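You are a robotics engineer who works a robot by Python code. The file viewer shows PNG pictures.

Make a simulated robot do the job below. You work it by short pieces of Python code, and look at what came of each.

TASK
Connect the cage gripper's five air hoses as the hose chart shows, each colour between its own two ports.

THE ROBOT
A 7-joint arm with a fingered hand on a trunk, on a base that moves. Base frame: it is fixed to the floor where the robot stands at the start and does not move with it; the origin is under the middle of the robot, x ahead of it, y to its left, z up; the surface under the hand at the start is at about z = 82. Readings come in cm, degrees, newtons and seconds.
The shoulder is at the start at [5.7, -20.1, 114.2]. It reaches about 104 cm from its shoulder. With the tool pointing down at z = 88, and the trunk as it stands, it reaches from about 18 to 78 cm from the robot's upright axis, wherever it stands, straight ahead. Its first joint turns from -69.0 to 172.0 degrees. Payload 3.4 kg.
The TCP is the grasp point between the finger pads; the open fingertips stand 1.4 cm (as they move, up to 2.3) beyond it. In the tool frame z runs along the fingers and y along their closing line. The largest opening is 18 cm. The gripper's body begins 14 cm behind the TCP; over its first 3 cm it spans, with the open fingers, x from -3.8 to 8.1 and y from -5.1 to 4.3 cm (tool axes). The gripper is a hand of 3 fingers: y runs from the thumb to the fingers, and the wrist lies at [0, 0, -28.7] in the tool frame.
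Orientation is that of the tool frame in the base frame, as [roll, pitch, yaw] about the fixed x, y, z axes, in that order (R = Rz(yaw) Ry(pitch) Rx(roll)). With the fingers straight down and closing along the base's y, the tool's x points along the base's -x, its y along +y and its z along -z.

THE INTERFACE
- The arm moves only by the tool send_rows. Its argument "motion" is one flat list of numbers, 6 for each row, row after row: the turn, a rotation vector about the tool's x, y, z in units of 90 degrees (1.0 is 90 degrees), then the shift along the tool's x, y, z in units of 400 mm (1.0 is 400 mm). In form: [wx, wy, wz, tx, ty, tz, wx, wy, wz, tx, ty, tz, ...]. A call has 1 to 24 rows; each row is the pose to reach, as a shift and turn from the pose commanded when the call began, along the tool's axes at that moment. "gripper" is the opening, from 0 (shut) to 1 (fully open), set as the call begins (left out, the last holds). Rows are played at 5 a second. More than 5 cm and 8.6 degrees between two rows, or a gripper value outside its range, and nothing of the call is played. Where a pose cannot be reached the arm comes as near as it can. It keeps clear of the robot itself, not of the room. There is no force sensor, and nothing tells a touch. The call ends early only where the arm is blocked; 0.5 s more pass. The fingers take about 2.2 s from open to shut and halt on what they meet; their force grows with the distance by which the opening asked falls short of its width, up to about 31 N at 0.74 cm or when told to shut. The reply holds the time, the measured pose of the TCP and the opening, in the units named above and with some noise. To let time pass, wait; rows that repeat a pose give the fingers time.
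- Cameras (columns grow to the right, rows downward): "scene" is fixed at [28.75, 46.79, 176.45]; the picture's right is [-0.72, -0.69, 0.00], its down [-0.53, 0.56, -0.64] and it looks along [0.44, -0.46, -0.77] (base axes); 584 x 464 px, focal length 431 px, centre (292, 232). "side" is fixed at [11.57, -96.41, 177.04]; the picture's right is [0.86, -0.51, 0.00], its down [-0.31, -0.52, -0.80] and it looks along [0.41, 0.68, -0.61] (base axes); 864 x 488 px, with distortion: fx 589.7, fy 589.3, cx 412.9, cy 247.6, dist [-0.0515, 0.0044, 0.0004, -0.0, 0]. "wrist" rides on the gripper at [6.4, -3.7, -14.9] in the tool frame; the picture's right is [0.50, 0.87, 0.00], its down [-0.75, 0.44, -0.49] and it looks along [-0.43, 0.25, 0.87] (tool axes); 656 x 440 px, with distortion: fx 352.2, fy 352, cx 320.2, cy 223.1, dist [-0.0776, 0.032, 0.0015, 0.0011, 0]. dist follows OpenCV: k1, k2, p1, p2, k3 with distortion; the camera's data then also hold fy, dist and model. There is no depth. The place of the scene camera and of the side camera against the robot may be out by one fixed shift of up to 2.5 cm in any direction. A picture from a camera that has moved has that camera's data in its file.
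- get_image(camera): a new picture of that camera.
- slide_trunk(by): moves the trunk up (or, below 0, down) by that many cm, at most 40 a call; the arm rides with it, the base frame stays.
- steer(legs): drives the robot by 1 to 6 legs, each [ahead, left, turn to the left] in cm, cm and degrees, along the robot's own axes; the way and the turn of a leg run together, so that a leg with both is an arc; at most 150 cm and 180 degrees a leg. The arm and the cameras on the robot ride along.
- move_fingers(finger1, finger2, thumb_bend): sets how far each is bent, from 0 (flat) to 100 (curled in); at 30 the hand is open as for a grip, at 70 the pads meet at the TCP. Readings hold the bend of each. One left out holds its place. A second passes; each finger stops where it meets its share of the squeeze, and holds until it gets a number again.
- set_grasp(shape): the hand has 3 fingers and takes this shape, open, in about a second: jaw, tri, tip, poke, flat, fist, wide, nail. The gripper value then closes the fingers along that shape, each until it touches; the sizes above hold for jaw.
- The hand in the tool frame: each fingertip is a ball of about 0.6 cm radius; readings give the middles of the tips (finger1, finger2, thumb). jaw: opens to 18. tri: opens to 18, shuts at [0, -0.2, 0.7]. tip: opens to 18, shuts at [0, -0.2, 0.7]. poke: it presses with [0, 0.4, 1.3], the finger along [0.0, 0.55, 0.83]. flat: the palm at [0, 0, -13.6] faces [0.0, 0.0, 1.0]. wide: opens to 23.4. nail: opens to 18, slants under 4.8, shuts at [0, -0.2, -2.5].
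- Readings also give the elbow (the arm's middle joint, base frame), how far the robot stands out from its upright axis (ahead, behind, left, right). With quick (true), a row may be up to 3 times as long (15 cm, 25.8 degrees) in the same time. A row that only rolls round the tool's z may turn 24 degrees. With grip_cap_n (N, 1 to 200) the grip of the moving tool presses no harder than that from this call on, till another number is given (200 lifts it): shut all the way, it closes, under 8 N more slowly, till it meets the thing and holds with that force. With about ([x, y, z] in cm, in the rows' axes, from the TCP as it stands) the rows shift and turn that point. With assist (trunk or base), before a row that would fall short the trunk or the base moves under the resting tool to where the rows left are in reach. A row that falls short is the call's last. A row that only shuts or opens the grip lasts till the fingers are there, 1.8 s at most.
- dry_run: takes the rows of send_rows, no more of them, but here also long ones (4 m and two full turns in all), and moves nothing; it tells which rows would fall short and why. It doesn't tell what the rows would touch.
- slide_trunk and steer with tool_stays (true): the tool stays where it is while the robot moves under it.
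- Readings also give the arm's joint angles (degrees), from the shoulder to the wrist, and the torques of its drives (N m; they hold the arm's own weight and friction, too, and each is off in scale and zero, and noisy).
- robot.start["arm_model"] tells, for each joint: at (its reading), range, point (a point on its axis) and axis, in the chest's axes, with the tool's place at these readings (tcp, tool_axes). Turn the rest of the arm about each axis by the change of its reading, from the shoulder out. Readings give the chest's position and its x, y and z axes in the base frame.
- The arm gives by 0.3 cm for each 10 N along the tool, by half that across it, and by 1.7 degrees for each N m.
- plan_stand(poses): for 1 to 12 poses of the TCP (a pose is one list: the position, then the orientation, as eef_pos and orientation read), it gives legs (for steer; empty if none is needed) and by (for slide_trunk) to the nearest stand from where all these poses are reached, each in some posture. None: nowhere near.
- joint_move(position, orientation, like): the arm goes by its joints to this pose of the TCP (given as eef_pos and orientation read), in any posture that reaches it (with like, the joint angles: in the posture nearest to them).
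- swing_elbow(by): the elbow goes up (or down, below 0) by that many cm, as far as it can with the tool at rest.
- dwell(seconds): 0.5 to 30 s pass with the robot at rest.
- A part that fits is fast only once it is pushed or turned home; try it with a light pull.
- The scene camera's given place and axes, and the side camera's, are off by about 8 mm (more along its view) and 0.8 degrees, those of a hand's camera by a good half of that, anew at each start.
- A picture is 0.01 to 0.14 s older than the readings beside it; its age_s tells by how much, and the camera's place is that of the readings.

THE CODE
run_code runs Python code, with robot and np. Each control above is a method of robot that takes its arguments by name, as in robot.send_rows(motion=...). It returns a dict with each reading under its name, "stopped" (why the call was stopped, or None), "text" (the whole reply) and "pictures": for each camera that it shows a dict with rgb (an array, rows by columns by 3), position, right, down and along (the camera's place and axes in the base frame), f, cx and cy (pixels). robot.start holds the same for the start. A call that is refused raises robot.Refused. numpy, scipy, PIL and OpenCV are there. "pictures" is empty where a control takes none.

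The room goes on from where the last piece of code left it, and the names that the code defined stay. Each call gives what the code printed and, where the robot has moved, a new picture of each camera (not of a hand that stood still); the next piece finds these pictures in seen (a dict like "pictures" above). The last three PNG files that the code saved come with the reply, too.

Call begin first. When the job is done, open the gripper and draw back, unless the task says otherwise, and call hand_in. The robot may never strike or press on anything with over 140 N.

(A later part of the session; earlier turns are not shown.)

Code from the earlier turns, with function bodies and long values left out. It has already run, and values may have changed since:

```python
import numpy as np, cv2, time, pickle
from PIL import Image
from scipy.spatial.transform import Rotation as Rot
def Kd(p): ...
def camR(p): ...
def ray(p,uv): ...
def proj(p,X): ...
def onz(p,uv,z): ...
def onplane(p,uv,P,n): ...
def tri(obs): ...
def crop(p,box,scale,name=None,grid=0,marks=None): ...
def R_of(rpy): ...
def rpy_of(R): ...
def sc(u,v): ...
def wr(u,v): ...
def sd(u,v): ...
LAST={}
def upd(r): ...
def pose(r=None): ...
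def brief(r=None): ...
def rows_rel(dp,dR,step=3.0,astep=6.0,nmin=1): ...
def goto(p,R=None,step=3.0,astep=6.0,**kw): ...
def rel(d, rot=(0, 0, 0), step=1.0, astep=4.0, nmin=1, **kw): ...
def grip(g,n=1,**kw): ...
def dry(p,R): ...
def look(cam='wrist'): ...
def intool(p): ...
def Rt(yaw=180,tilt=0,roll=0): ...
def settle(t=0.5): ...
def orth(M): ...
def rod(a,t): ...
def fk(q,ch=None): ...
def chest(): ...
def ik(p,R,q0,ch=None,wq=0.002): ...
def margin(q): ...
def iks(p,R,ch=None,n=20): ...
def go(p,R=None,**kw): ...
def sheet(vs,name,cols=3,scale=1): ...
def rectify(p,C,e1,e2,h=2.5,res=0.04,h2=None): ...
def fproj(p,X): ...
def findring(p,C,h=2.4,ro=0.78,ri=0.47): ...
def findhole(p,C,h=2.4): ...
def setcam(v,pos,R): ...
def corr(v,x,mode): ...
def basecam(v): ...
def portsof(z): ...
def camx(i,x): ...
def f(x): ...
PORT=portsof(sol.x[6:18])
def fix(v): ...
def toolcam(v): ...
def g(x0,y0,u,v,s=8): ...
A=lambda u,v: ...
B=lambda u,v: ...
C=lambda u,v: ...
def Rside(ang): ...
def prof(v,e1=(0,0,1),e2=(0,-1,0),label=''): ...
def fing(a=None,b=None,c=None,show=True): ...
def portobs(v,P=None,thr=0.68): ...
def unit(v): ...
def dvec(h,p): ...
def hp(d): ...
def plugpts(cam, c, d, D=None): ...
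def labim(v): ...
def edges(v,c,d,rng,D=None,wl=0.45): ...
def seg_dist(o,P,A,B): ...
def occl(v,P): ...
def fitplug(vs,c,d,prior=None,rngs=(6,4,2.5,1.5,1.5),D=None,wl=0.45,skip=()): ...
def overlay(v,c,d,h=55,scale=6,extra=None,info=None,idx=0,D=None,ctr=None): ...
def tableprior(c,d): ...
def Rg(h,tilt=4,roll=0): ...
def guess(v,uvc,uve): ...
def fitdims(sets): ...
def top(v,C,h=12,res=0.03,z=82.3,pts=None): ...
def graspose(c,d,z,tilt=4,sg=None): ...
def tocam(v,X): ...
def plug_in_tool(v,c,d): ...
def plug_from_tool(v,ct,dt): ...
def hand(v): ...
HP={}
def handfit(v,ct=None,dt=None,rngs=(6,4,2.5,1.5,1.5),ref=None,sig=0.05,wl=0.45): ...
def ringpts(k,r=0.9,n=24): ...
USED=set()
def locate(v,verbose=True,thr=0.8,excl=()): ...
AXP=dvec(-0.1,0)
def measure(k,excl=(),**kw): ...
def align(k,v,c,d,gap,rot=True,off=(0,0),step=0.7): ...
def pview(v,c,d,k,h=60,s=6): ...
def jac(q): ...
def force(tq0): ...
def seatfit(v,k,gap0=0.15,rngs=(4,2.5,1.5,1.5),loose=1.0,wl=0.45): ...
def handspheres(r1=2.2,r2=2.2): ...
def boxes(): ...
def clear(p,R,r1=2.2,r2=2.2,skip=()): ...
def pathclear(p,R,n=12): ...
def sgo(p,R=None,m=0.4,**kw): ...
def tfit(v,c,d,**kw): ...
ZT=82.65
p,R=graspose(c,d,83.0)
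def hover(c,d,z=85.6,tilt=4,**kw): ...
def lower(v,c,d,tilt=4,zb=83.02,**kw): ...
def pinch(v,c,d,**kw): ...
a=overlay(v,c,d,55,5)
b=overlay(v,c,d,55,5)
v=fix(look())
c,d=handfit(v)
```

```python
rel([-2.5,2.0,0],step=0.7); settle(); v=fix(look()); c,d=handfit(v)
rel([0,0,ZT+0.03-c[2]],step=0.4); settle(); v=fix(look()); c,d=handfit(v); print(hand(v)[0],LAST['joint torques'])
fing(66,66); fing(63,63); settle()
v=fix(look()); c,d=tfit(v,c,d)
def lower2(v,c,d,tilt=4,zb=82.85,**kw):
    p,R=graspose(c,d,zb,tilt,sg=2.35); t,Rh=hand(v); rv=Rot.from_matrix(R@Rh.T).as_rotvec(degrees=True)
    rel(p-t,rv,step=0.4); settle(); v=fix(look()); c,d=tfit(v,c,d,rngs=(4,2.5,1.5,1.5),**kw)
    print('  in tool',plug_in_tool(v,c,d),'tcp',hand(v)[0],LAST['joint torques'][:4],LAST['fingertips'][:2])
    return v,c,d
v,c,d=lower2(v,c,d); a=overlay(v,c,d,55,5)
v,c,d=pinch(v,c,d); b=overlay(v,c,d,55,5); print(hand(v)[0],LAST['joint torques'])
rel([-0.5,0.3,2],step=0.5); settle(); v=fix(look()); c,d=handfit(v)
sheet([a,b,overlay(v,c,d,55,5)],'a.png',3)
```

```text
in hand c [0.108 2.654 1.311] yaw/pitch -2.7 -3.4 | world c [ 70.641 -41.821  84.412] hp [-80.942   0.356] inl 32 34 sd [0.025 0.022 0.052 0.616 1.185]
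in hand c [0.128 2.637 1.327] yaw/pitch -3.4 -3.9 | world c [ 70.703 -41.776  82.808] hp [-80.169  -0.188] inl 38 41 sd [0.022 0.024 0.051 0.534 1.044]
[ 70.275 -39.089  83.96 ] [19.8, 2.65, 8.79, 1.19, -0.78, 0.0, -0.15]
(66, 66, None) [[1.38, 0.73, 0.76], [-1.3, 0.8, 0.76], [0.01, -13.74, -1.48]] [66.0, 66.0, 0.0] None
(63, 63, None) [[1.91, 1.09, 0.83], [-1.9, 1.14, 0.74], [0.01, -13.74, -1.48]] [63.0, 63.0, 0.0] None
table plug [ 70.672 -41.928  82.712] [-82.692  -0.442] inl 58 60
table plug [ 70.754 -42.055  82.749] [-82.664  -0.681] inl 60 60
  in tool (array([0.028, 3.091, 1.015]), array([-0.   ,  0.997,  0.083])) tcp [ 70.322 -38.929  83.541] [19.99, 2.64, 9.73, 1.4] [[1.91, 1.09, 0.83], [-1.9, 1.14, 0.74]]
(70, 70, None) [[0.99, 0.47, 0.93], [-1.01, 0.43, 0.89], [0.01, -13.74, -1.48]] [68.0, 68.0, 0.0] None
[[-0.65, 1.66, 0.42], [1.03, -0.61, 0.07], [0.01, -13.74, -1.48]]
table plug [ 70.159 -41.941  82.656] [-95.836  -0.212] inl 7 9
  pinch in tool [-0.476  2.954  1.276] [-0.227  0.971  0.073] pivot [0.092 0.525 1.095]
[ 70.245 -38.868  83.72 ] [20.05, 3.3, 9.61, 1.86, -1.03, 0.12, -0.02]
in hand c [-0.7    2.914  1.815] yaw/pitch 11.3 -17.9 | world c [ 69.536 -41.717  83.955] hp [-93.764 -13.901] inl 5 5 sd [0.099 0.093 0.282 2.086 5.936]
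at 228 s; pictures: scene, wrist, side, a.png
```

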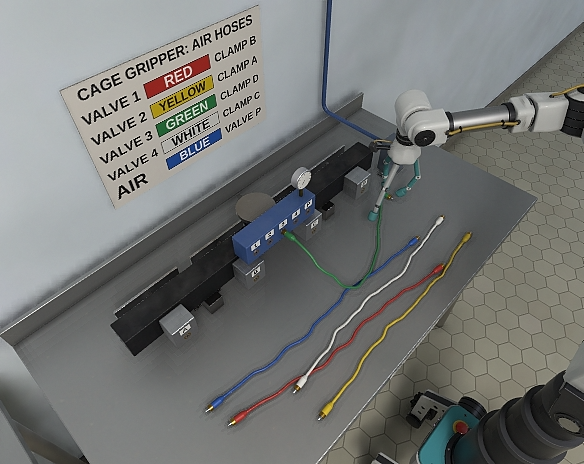

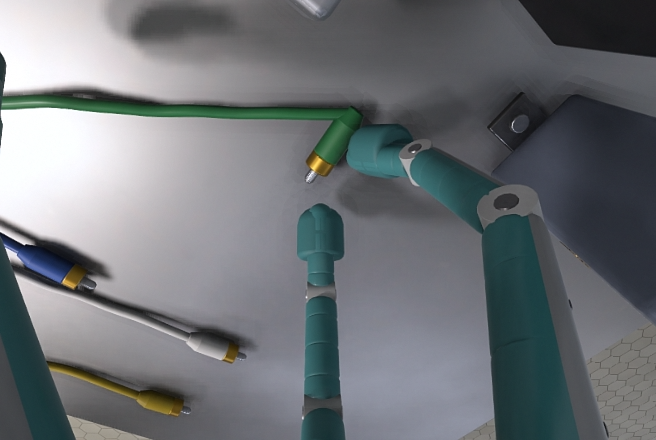

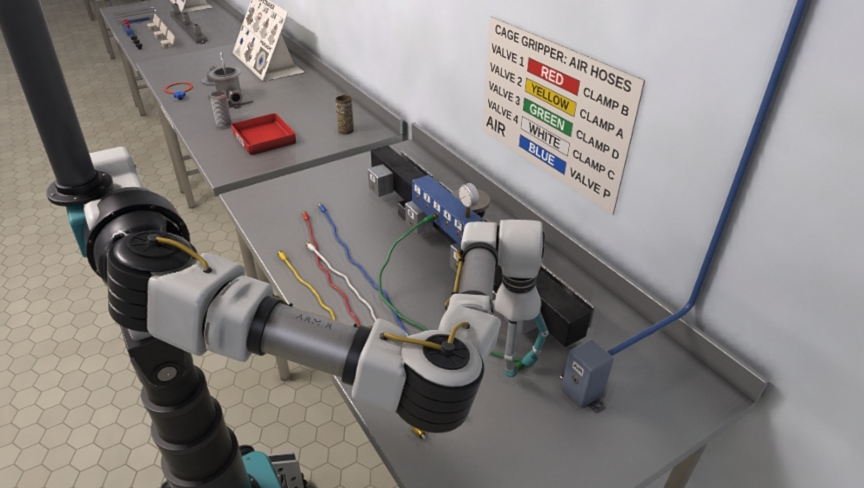

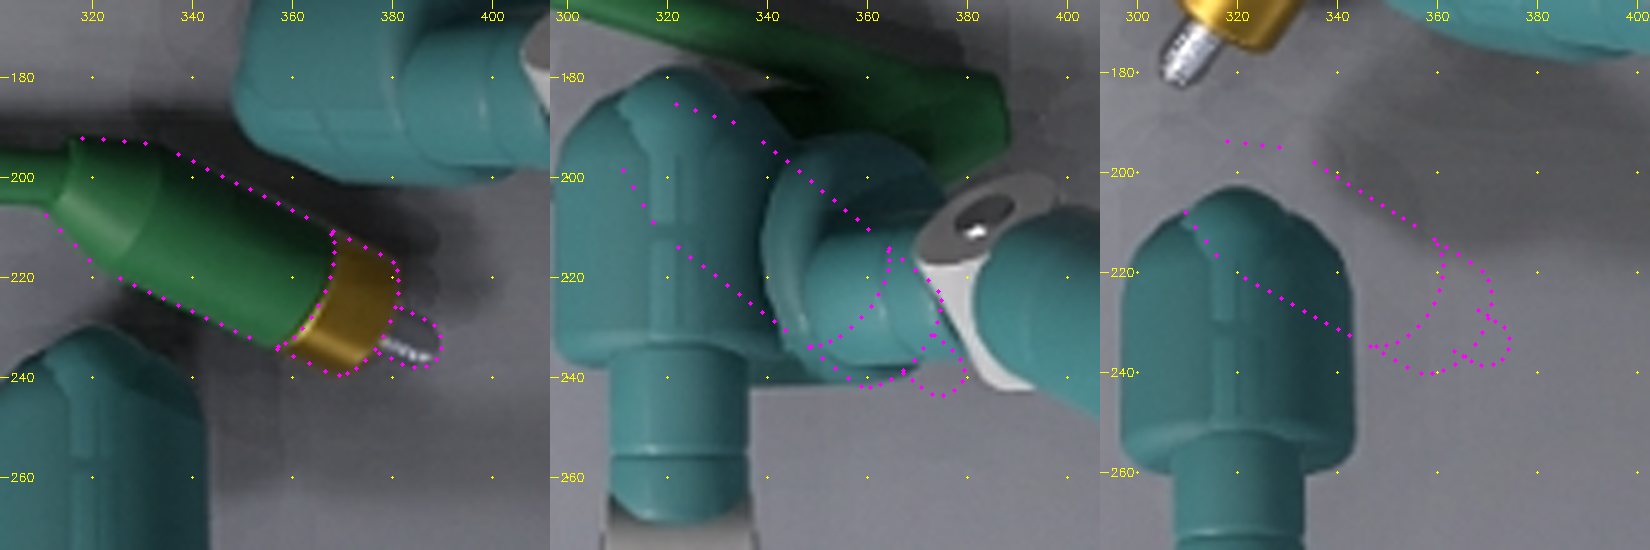

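```python
print(LAST['text'])
fing(63,63); settle(); print(LAST['fingertips'])
rel([-2,0,7],step=2); settle(); v=fix(look())
Image.fromarray(top(v,[70,-38],13)).save('a.png')
```

```text
t: 227.8
eef_pos: [69.9, -38.49, 85.56]
orientation: [175.9, 0.0, 7.3]
grip_width: 13.28
shape: fingers
bend: [60.0, 70.0, 0.0]
fingertips: [[2.94, 0.41, 1.19], [-0.66, 0.31, 0.82], [0.01, -13.74, -1.48]]
joint angles: [75.7, 50.7, -85.8, 99.4, 75.4, -86.4, 132.0]
joint torques: [20.05, 2.25, 9.43, 1.31, -0.92, 0.08, -0.14]
elbow: [38.91, -56.25, 118.74]
trunk travel left (down, up): [-36.7, 17.6]
robot x, y, heading: [10.11, -8.34, -0.0]
stands out: [67.8, 28.2, 26.4, 55.9]
chest position: [11.18, -8.77, 125.88]
chest axes: [[0.9995, 0.001, -0.0313], [-0.0008, 1.0, 0.0047], [0.0313, -0.0047, 0.9995]]
(63, 63, None) [[1.89, 1.19, 0.78], [-1.97, 1.07, 0.82], [0.01, -13.74, -1.48]] [63.0, 63.0, 0.0] None
[[1.89, 1.19, 0.78], [-1.97, 1.07, 0.82], [0.01, -13.74, -1.48]]
at 231 s; pictures: scene, wrist, side, a.png
```

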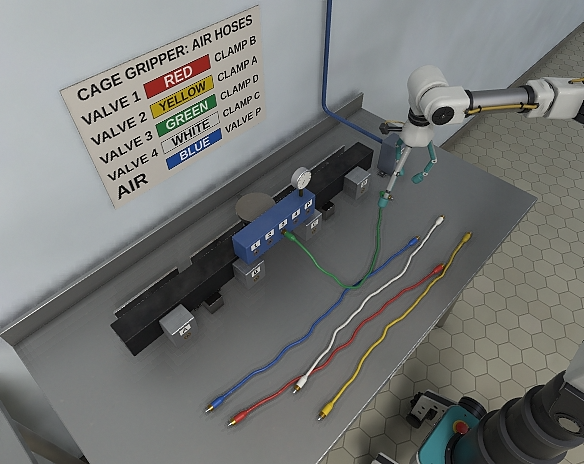

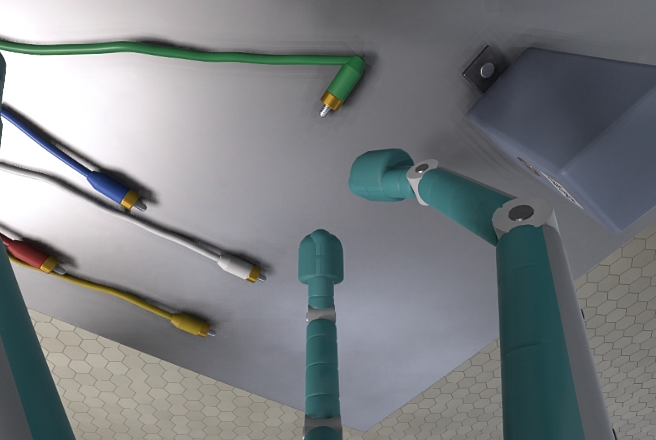

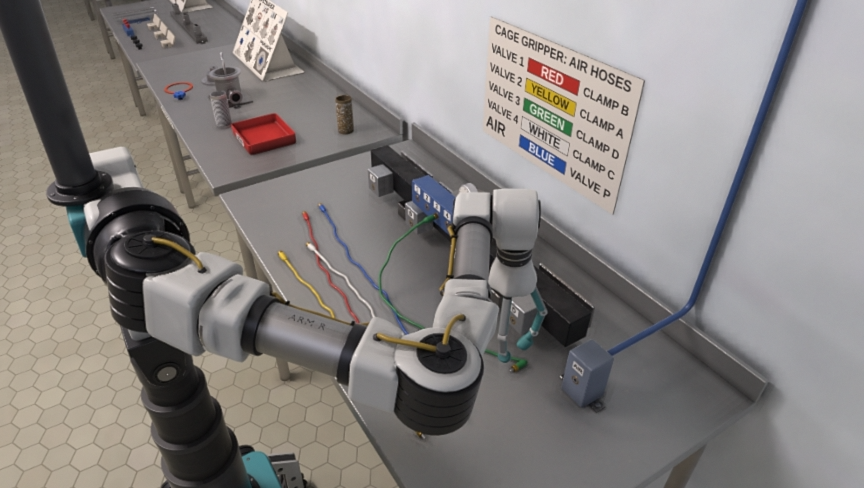

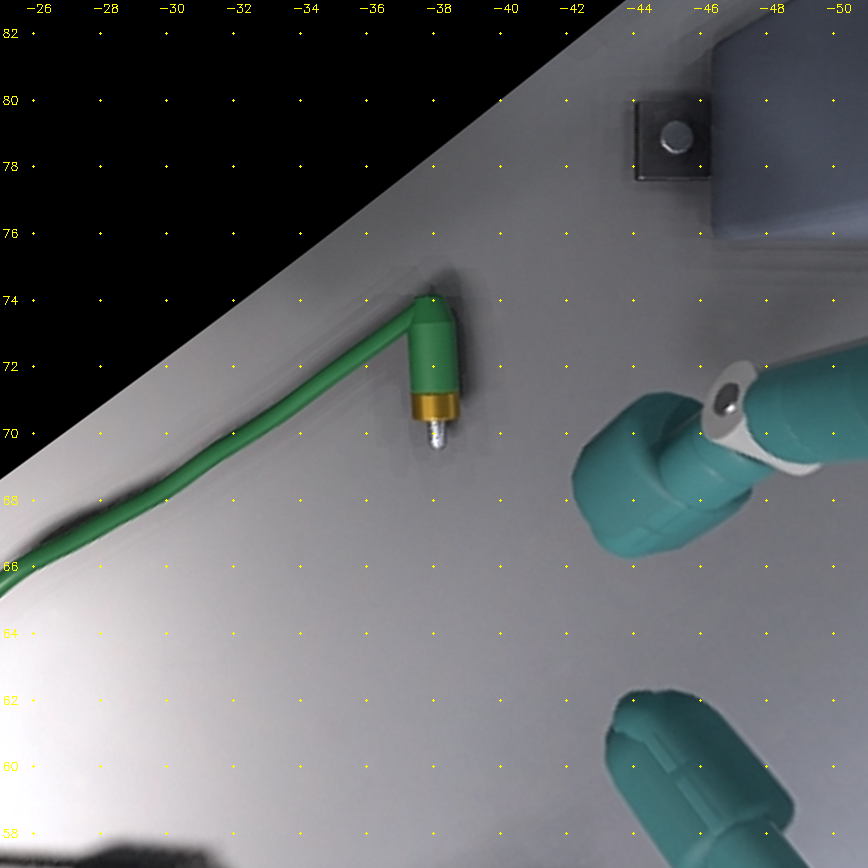

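```python
fing(70,20); settle(); print(LAST['fingertips'])
Rp=Rg(-83,0); capt=np.array([.866*1.38,.5*1.38,0.62])
def capto(xy,zc,R=Rp,**kw):
    p=np.array([xy[0],xy[1],zc])-R@capt; 
    print('clear',clear(p,R,0.75,2)[0],end=' ')
    return go(p,R,**kw)
capto((70.9,-35.3),88,step=2); capto((70.9,-35.3),83.3,step=1); settle(); brief(); v=fix(look()); ims=[top(v,[72,-39],8,0.035)]
for ang in (165,190,215,240):
    a=np.radians(ang); capto((74+3.5*np.cos(a),-38.3+3.5*np.sin(a)),83.3,step=0.5); v=fix(look()); ims.append(top(v,[72,-39],8,0.035))
rel([-0.5,0,2]); rel([-2,0,5],step=2); fing(63,63); settle(); v=fix(look()); ims.append(top(v,[72,-39],8,0.035))
sheet(ims,'a.png',3)
```

```text
(70, 20, None) [[0.55, 0.37, 0.64], [-8.71, 4.96, 0.42], [0.01, -13.74, -1.48]] [70.0, 27.0, 0.0] None
[[0.55, 0.37, 0.64], [-9.61, 5.65, 0.05], [0.01, -13.74, -1.48]]
clear (3.37, 'clampD', 5) clear (3.01, 'clampD', 8) t 236.3 pos [69.61, -34.67, 83.99] rpy [180.0, 0.0, 7.2] w 12.83 stop None q [73.6, 48.8, -85.1, 99.0, 76.6, -83.3, 133.3]
clear (5.04, 'clampD', 7) clear (5.28, 'air', 8) clear (3.77, 'air', 8) clear (2.6, 'air', 8) (63, 63, None) [[1.9, 1.12, 0.65], [-2.46, 1.47, 1.05], [0.01, -13.74, -1.48]] [63.0, 59.0, 0.0] None
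at 246 s; pictures: scene, wrist, side, a.png
```

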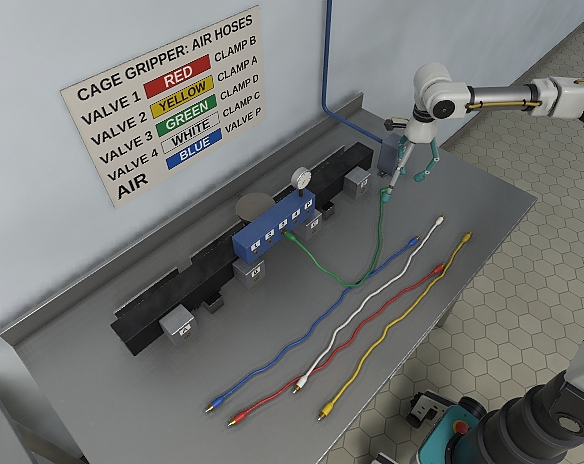

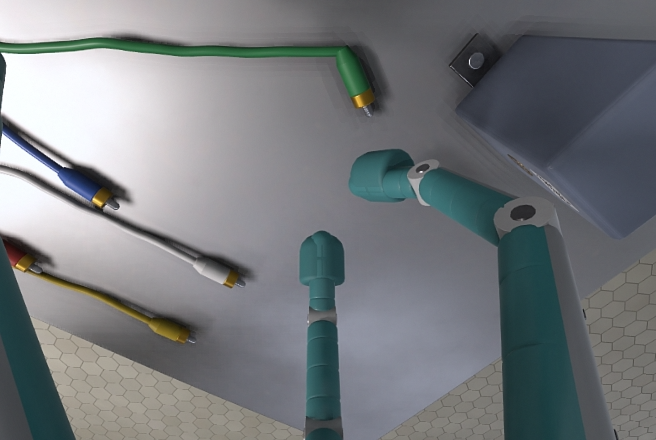

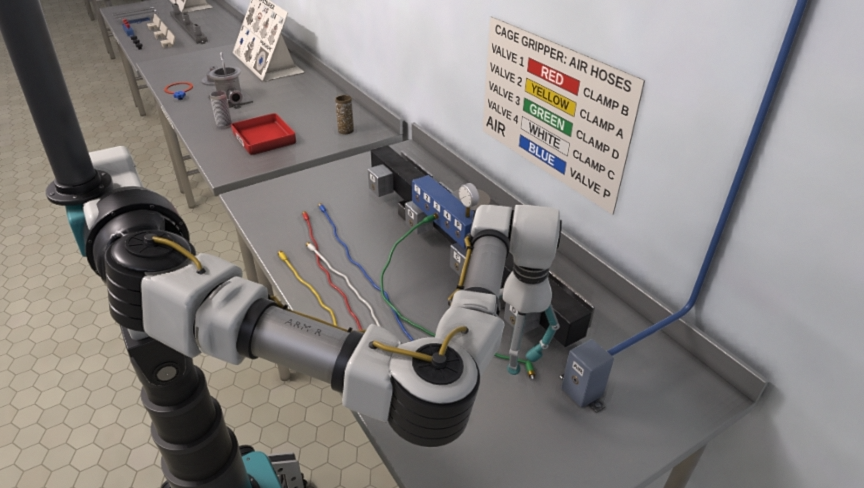

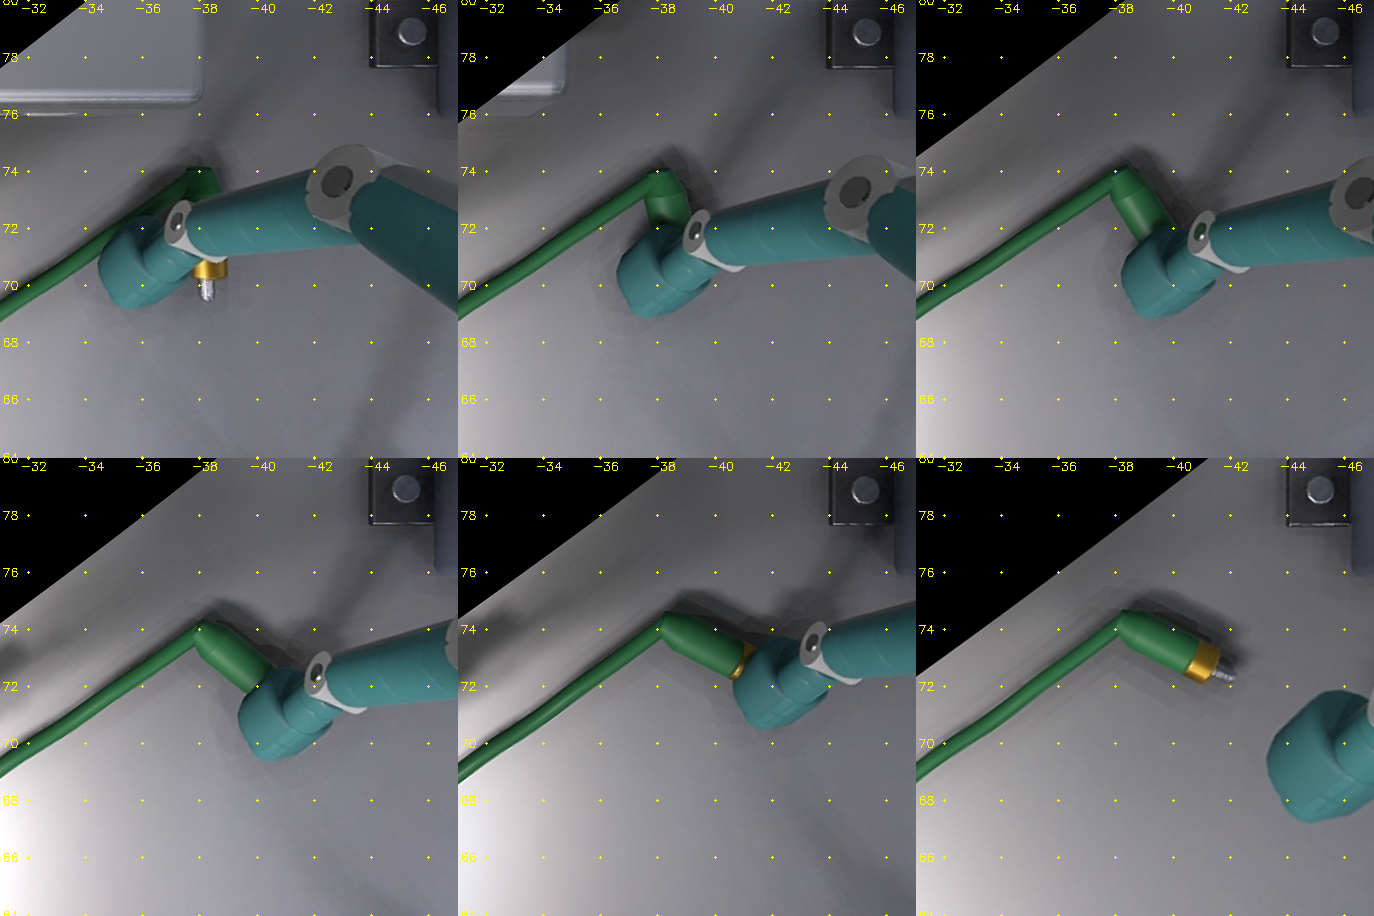

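```python
fing(70,20); settle()
capto((71.3,-39.0),87,step=2); capto((71.3,-39.0),83.3,step=1); ims=[]
for xy in ((72.2,-40.0),(72.9,-40.5)):
    capto(xy,83.3,step=0.4); v=fix(look()); ims.append(top(v,[72,-39],8,0.035))
rel([-0.7,0,2]); rel([-1,0,4],step=2); fing(63,63); settle(); v=fix(look()); ims.append(top(v,[72,-39],8,0.035))
sheet(ims,'a.png',3)
```

```text
(70, 20, None) [[0.6, 0.28, 0.71], [-8.77, 5.17, 0.42], [0.01, -13.74, -1.48]] [70.0, 26.0, 0.0] None
clear (5.42, 'air', 7) clear (5.02, 'air', 8) clear (3.94, 'air', 8) clear (3.44, 'air', 8) (63, 63, None) [[1.9, 1.12, 0.72], [-2.14, 1.26, 0.83], [0.01, -13.74, -1.48]] [63.0, 61.0, 0.0] None
at 258 s; pictures: scene, wrist, side, a.png
```

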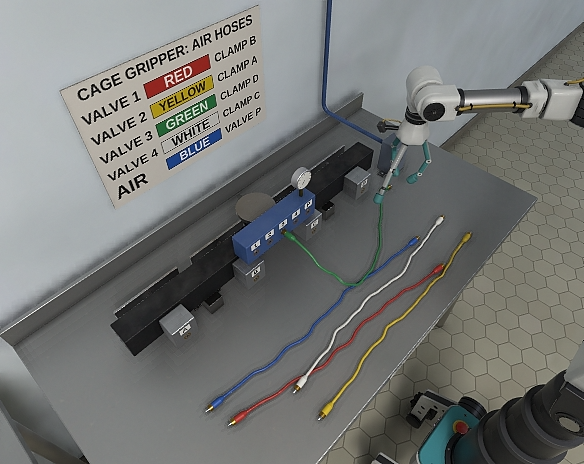

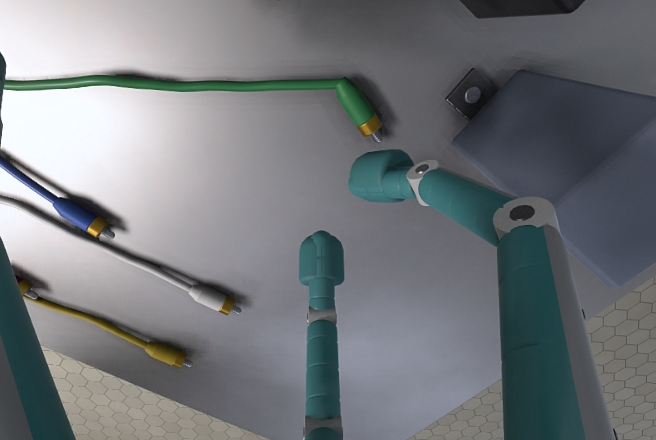

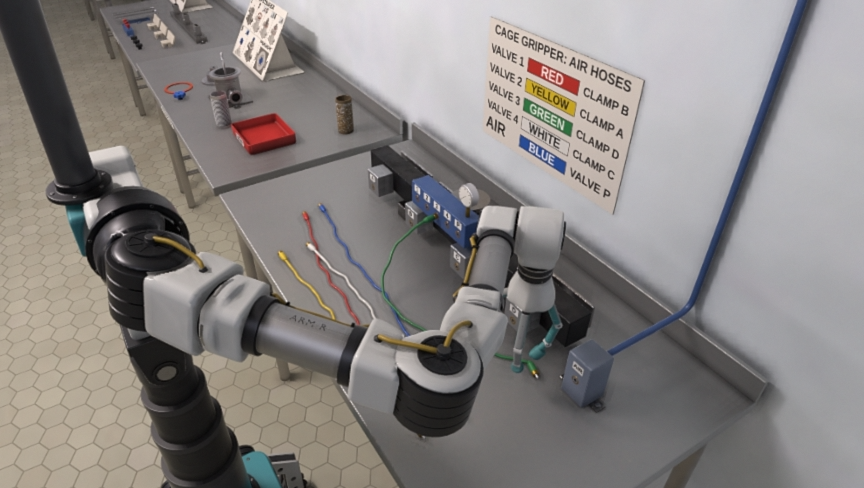

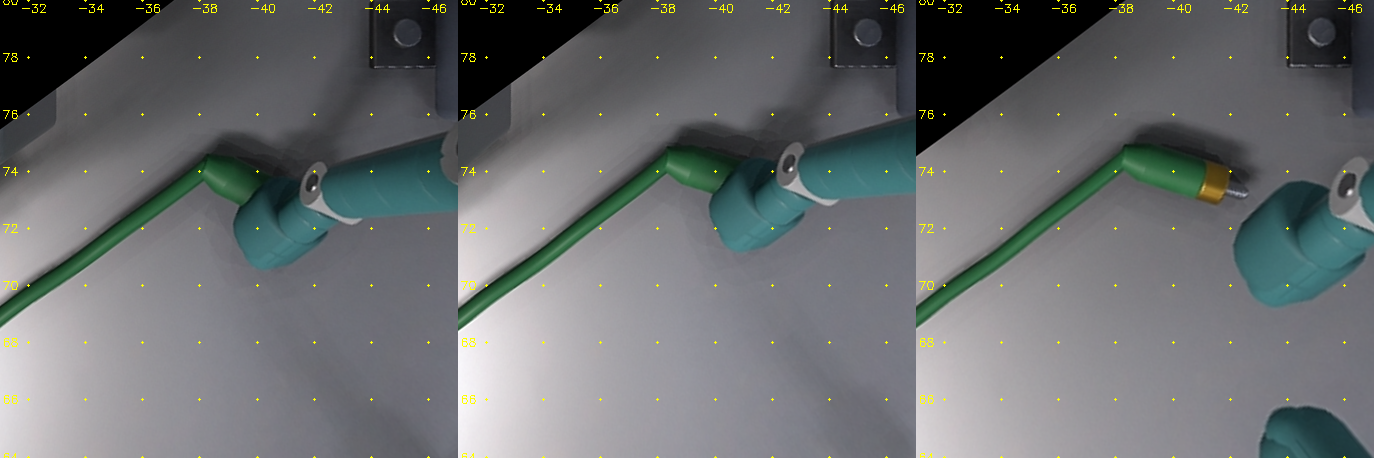

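```python
fing(70,20); settle()
capto((72.0,-40.9),86,step=2); capto((72.0,-40.9),83.2,step=1); ims=[]
for xy in ((73.3,-41.0),(73.9,-41.0)):
    capto(xy,83.2,step=0.4); v=fix(look()); ims.append(top(v,[72,-39],8,0.035))
rel([-1.0,0,2]); rel([-1,0,4],step=2); fing(63,63); settle(); v=fix(look()); ims.append(top(v,[72,-39],8,0.035))
sheet(ims,'a.png',3)
```

```text
(70, 20, None) [[0.61, 0.3, 0.71], [-8.77, 5.09, 0.36], [0.01, -13.74, -1.48]] [70.0, 26.0, 0.0] None
clear (3.26, 'air', 8) clear (3.05, 'air', 8) clear (2.94, 'air', 8) clear (2.94, 'air', 8) (63, 63, None) [[1.86, 1.14, 0.73], [-2.26, 1.3, 0.91], [0.01, -13.74, -1.48]] [63.0, 61.0, 0.0] None
at 268 s; pictures: scene, wrist, side, a.png
```

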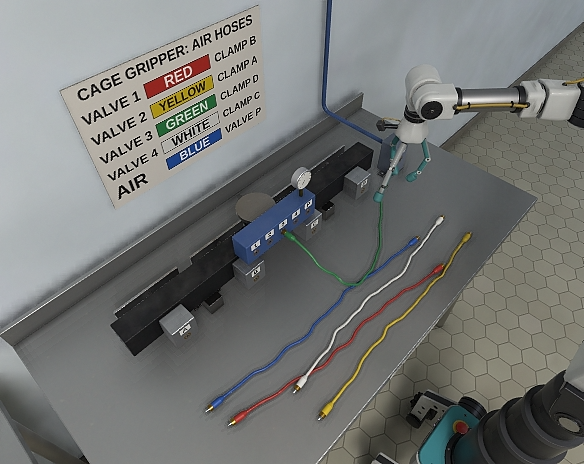

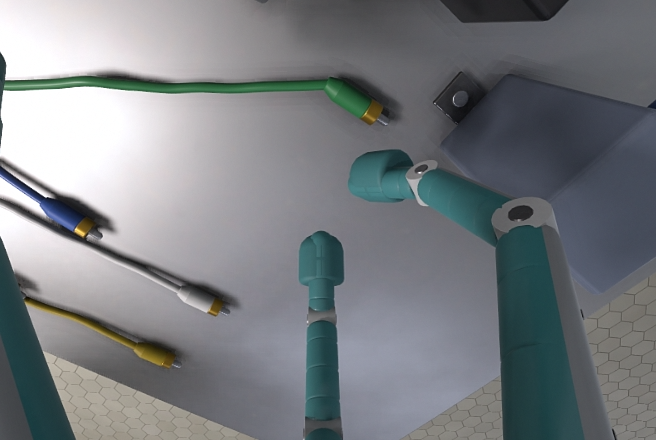

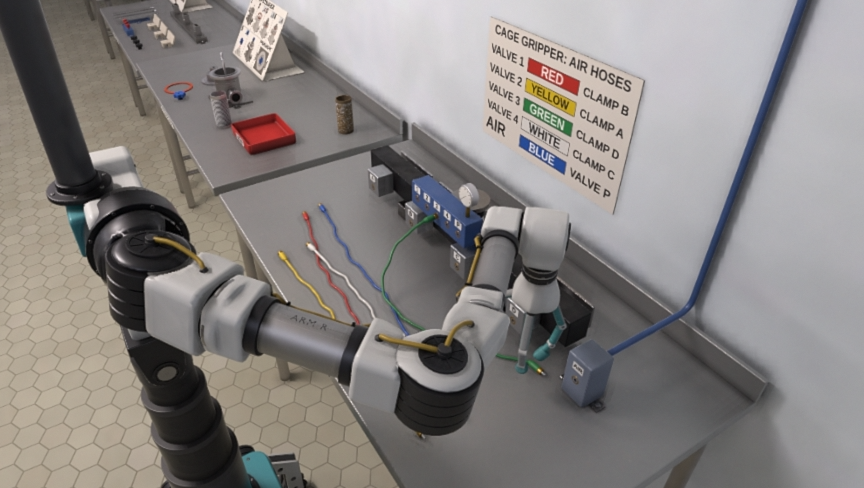

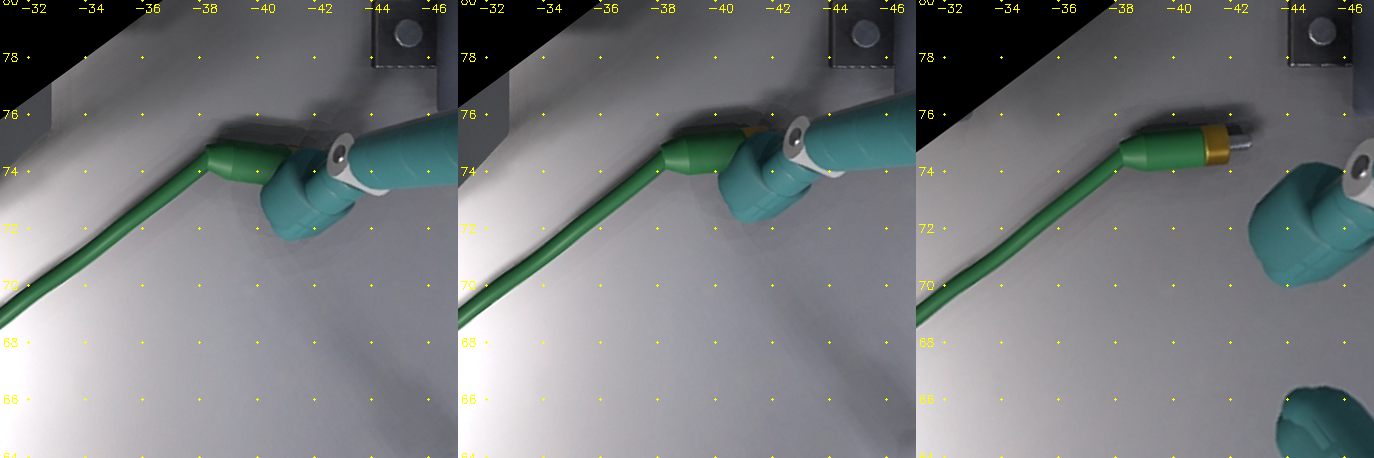

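```python
def cap(n): return upd(robot.send_rows(motion=[0.]*6,grip_cap_n=float(n)))
cap(16); print(LAST['shape'],LAST['fingertips'])
c,d=tfit(v,np.array([75,-41.6,ZT]),dvec(-83,0))
SG=2.05; TILT=6
p,R=graspose(c,d,83.0,TILT); print(clear(p,R))
v,c,d=hover(c,d,tilt=TILT)
v,c,d=lower(v,c,d,tilt=TILT,zb=82.98); a=overlay(v,c,d,55,5)
ct,dt=plug_in_tool(v,c,d)
fing(67,67); ims=[a]
for i in range(3):
    settle(); print(LAST['fingertips'][:2],LAST['joint torques'][:4])
v=fix(look()); c,d=tfit(v,c,d); print(plug_in_tool(v,c,d)); ims.append(overlay(v,c,d,55,5))
sheet(ims,'a.png',2)
```

```text
fingers [[1.86, 1.14, 0.73], [-1.92, 1.17, 0.66], [0.01, -13.74, -1.48]]
table plug [ 74.988 -41.66   82.68 ] [-84.591  -0.9  ] inl 60 60
[(0.6, 'beam', 8), (0.71, 'clampD', 31), (4.78, 'air', 3)]
table plug [ 74.901 -41.728  82.74 ] [-84.863  -0.525] inl 47 47
table plug [ 74.888 -41.538  82.726] [-84.98   -0.618] inl 44 45
  in tool (array([-0.071,  2.649,  1.916]), array([-0.004,  0.993,  0.119])) tcp [ 74.689 -38.704  84.345] [22.82, 1.43, 9.74, 1.22] [[1.45, 0.72, 0.5], [-1.92, 1.17, 0.66]]
table plug [ 74.93  -41.672  82.752] [-84.894  -0.766] inl 59 60
  in tool (array([-0.046,  2.817,  1.231]), array([-0.003,  0.993,  0.12 ])) tcp [ 74.706 -38.747  83.675] [22.65, 1.89, 9.16, 1.09] [[1.79, 1.06, 0.78], [-1.92, 1.17, 0.66]]
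(67, 67, None) [[1.19, 0.64, 0.68], [-1.09, 0.61, 0.7], [0.01, -13.74, -1.48]] [67.0, 68.0, 0.0] None
[[1.24, 0.61, 0.71], [-1.09, 0.61, 0.7]] [22.19, 2.39, 9.2, 1.47]
[[1.24, 0.61, 0.71], [-1.09, 0.61, 0.7]] [22.25, 2.47, 9.18, 1.58]
[[1.24, 0.61, 0.71], [-1.09, 0.61, 0.7]] [22.04, 2.51, 9.13, 1.43]
table plug [ 74.967 -41.506  82.788] [-86.808  -0.525] inl 45 45
(array([0.022, 2.656, 1.171]), array([-0.036,  0.993,  0.116]))
at 277 s; pictures: scene, wrist, side, a.png
```

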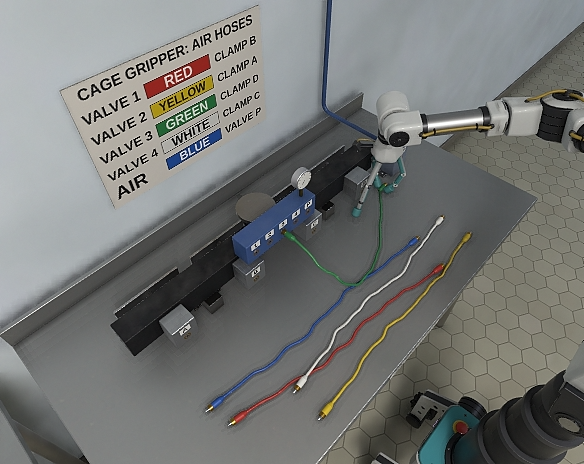

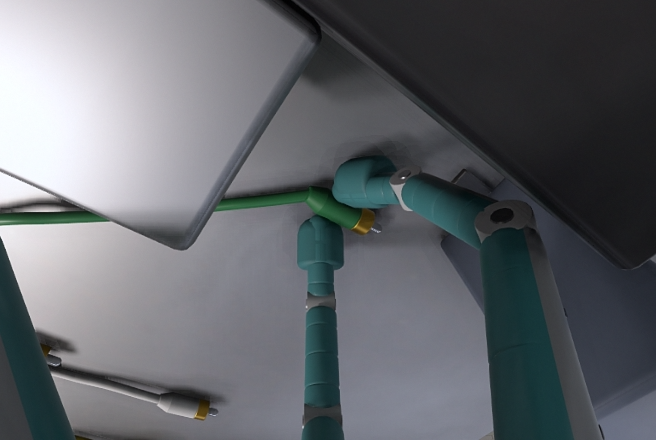

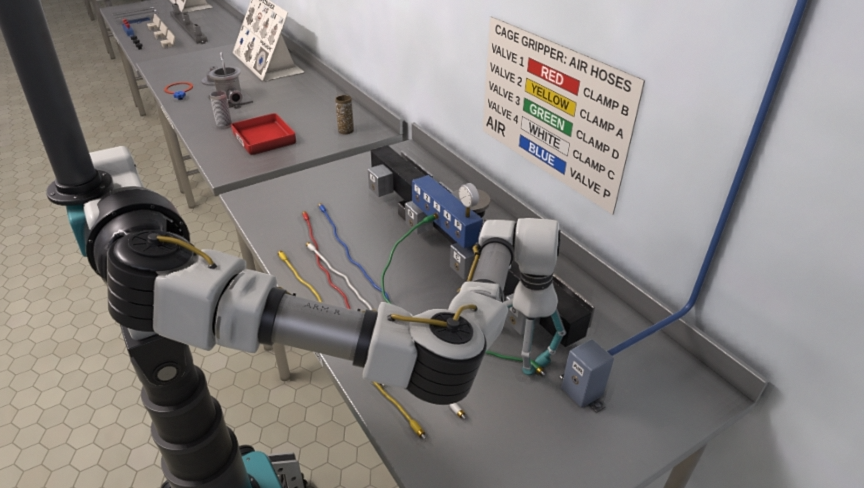

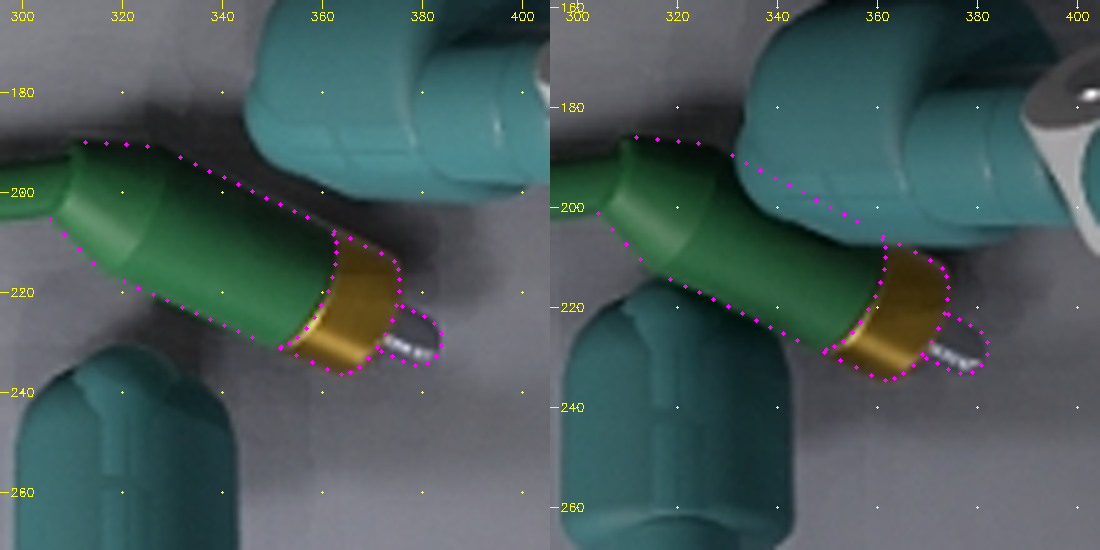

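```python
ims=[]
for b in (68,69,70):
    fing(b,b)
    for i in range(2):
        settle(); print(LAST['fingertips'][:2],LAST['joint torques'][:4])
    v=fix(look()); c,d=tfit(v,c,d); print(plug_in_tool(v,c,d)); ims.append(overlay(v,c,d,55,5))
    if abs(LAST['fingertips'][0][1]-LAST['fingertips'][1][1])>0.3: break
sheet(ims,'a.png',3)
```

```text
(68, 68, None) [[1.13, 0.61, 0.77], [-1.04, 0.55, 0.82], [0.01, -13.74, -1.48]] [67.0, 67.0, 0.0] None
[[1.13, 0.61, 0.77], [-1.04, 0.55, 0.82]] [20.8, 2.54, 8.22, 1.54]
[[1.13, 0.61, 0.77], [-1.04, 0.55, 0.82]] [20.74, 2.6, 8.28, 1.34]
table plug [ 74.859 -41.481  82.762] [-85.953  -0.13 ] inl 41 41
(array([-0.078,  2.661,  1.232]), array([-0.021,  0.994,  0.109]))
(69, 69, None) [[1.07, 0.48, 0.81], [-1.16, 0.5, 0.89], [0.01, -13.74, -1.48]] [68.0, 67.0, 0.0] None
[[1.07, 0.48, 0.81], [-1.17, 0.52, 0.77]] [20.7, 1.4, 8.36, 1.59]
[[1.07, 0.48, 0.81], [-1.17, 0.52, 0.77]] [20.63, 1.35, 8.44, 1.62]
table plug [ 74.891 -41.446  82.727] [-85.376  -0.344] inl 41 41
(array([-0.025,  2.571,  1.251]), array([-0.012,  0.993,  0.114]))
(70, 70, None) [[1.13, 0.61, 0.79], [-1.04, 0.54, 0.9], [0.01, -13.74, -1.48]] [67.0, 68.0, 0.0] None
[[1.13, 0.61, 0.79], [-1.04, 0.54, 0.9]] [20.08, 2.19, 7.89, 1.17]
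[[1.13, 0.61, 0.79], [-1.04, 0.54, 0.9]] [20.09, 2.34, 7.95, 1.34]
table plug [ 74.931 -41.464  82.719] [-86.057  -0.048] inl 42 42
(array([0.   , 2.632, 1.304]), array([-0.024,  0.994,  0.108]))
at 283 s; pictures: scene, wrist, side, a.png
```

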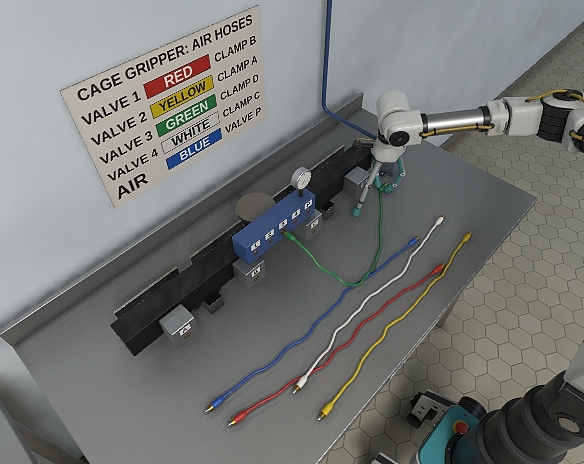

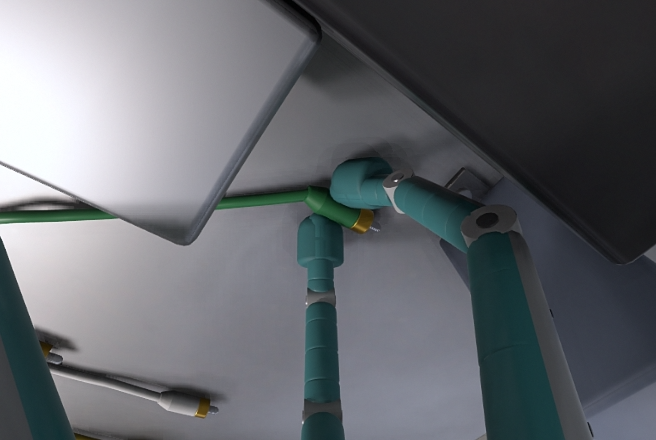

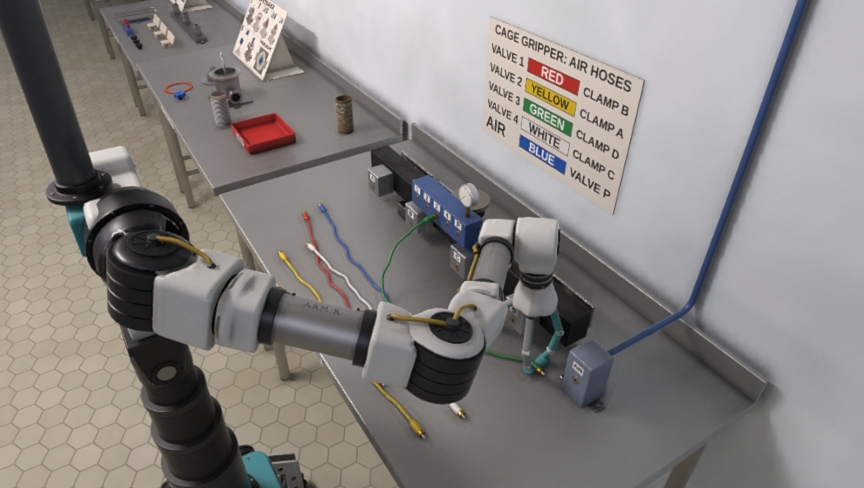

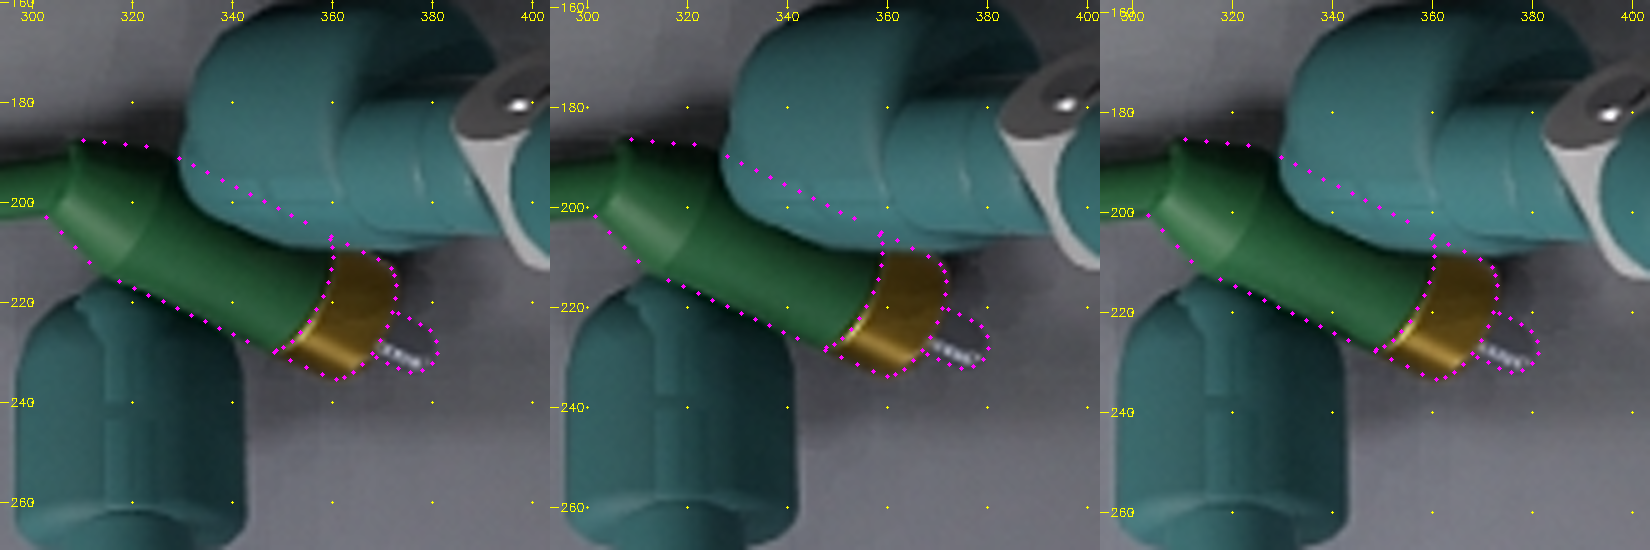

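```python
def sethp(v,c,d):
    ct,dt=plug_in_tool(v,c,d); y0=np.mean(v['tips'][:2,1]); g=ct+dt*(y0-ct[1])/dt[1]
    print('  pinch in tool',ct,dt,'pivot',g,'s %.2f'%(ct[1]-y0)); HP.update(c=ct,d=dt,ref=np.array([0,y0,g[2]]))
sethp(v,c,d)
rel([-0.7,0,1.2],step=0.5); rel([-4,0,2.5],step=1); settle(); v=fix(look()); c,d=handfit(v)
def prepose(k,gap=3.0):
    ct,dt=HP['c'],HP['d']; tl=np.degrees(np.arcsin(dt[2])); yw=np.degrees(np.arctan2(dt[0],dt[1]))
    R=Rg(-yw,tl); return PORT[k]-AXP*gap-R@ct,R
sgo((68,-35,88.5),Rg(-45,6),step=2,astep=5)
p,R=prepose('D'); print(p,hp(R@HP['d']))
sgo(p,R,step=2,astep=5); settle(); brief()
v,c,d=measure('D'); Image.fromarray(pview(v,c,d,'D',75,6)).save('a.png')
```

```text
pinch in tool [0.    2.632 1.304] [-0.024  0.994  0.108] pivot [0.05  0.575 1.081] s 2.06
in hand c [-0.098  2.637  1.294] yaw/pitch 4.6 -5.8 | world c [ 70.032 -41.5    86.286] hp [-89.273   0.272] inl 40 44 sd [0.017 0.022 0.038 0.399 0.905]
[ 70.092 -30.468  88.536] [ 0.023 -0.018]
t 291.1 pos [70.26, -30.37, 88.58] rpy [174.5, -0.1, 94.5] w 13.18 stop None q [79.8, 48.4, -88.6, 106.1, 75.7, -82.0, 54.1]
locate ['D', 'AIR'] [ 0.008  0.033 -0.006  0.013 -0.002  0.012] res [ 0.01 -0.01  0.    0.  ]
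in hand c [-0.114  2.645  1.354] yaw/pitch 4.8 -6.7 | world c [ 73.104 -30.298  87.456] hp [-0.237 -1.268] inl 40 40 sd [0.022 0.019 0.04  0.455 0.998]
  port D collar gap 2.74 tip off y,z [ 0.049 -0.076] collar off [ 0.053 -0.059] hp [-0.237 -1.268]
at 291 s; pictures: scene, wrist, side, a.png
```

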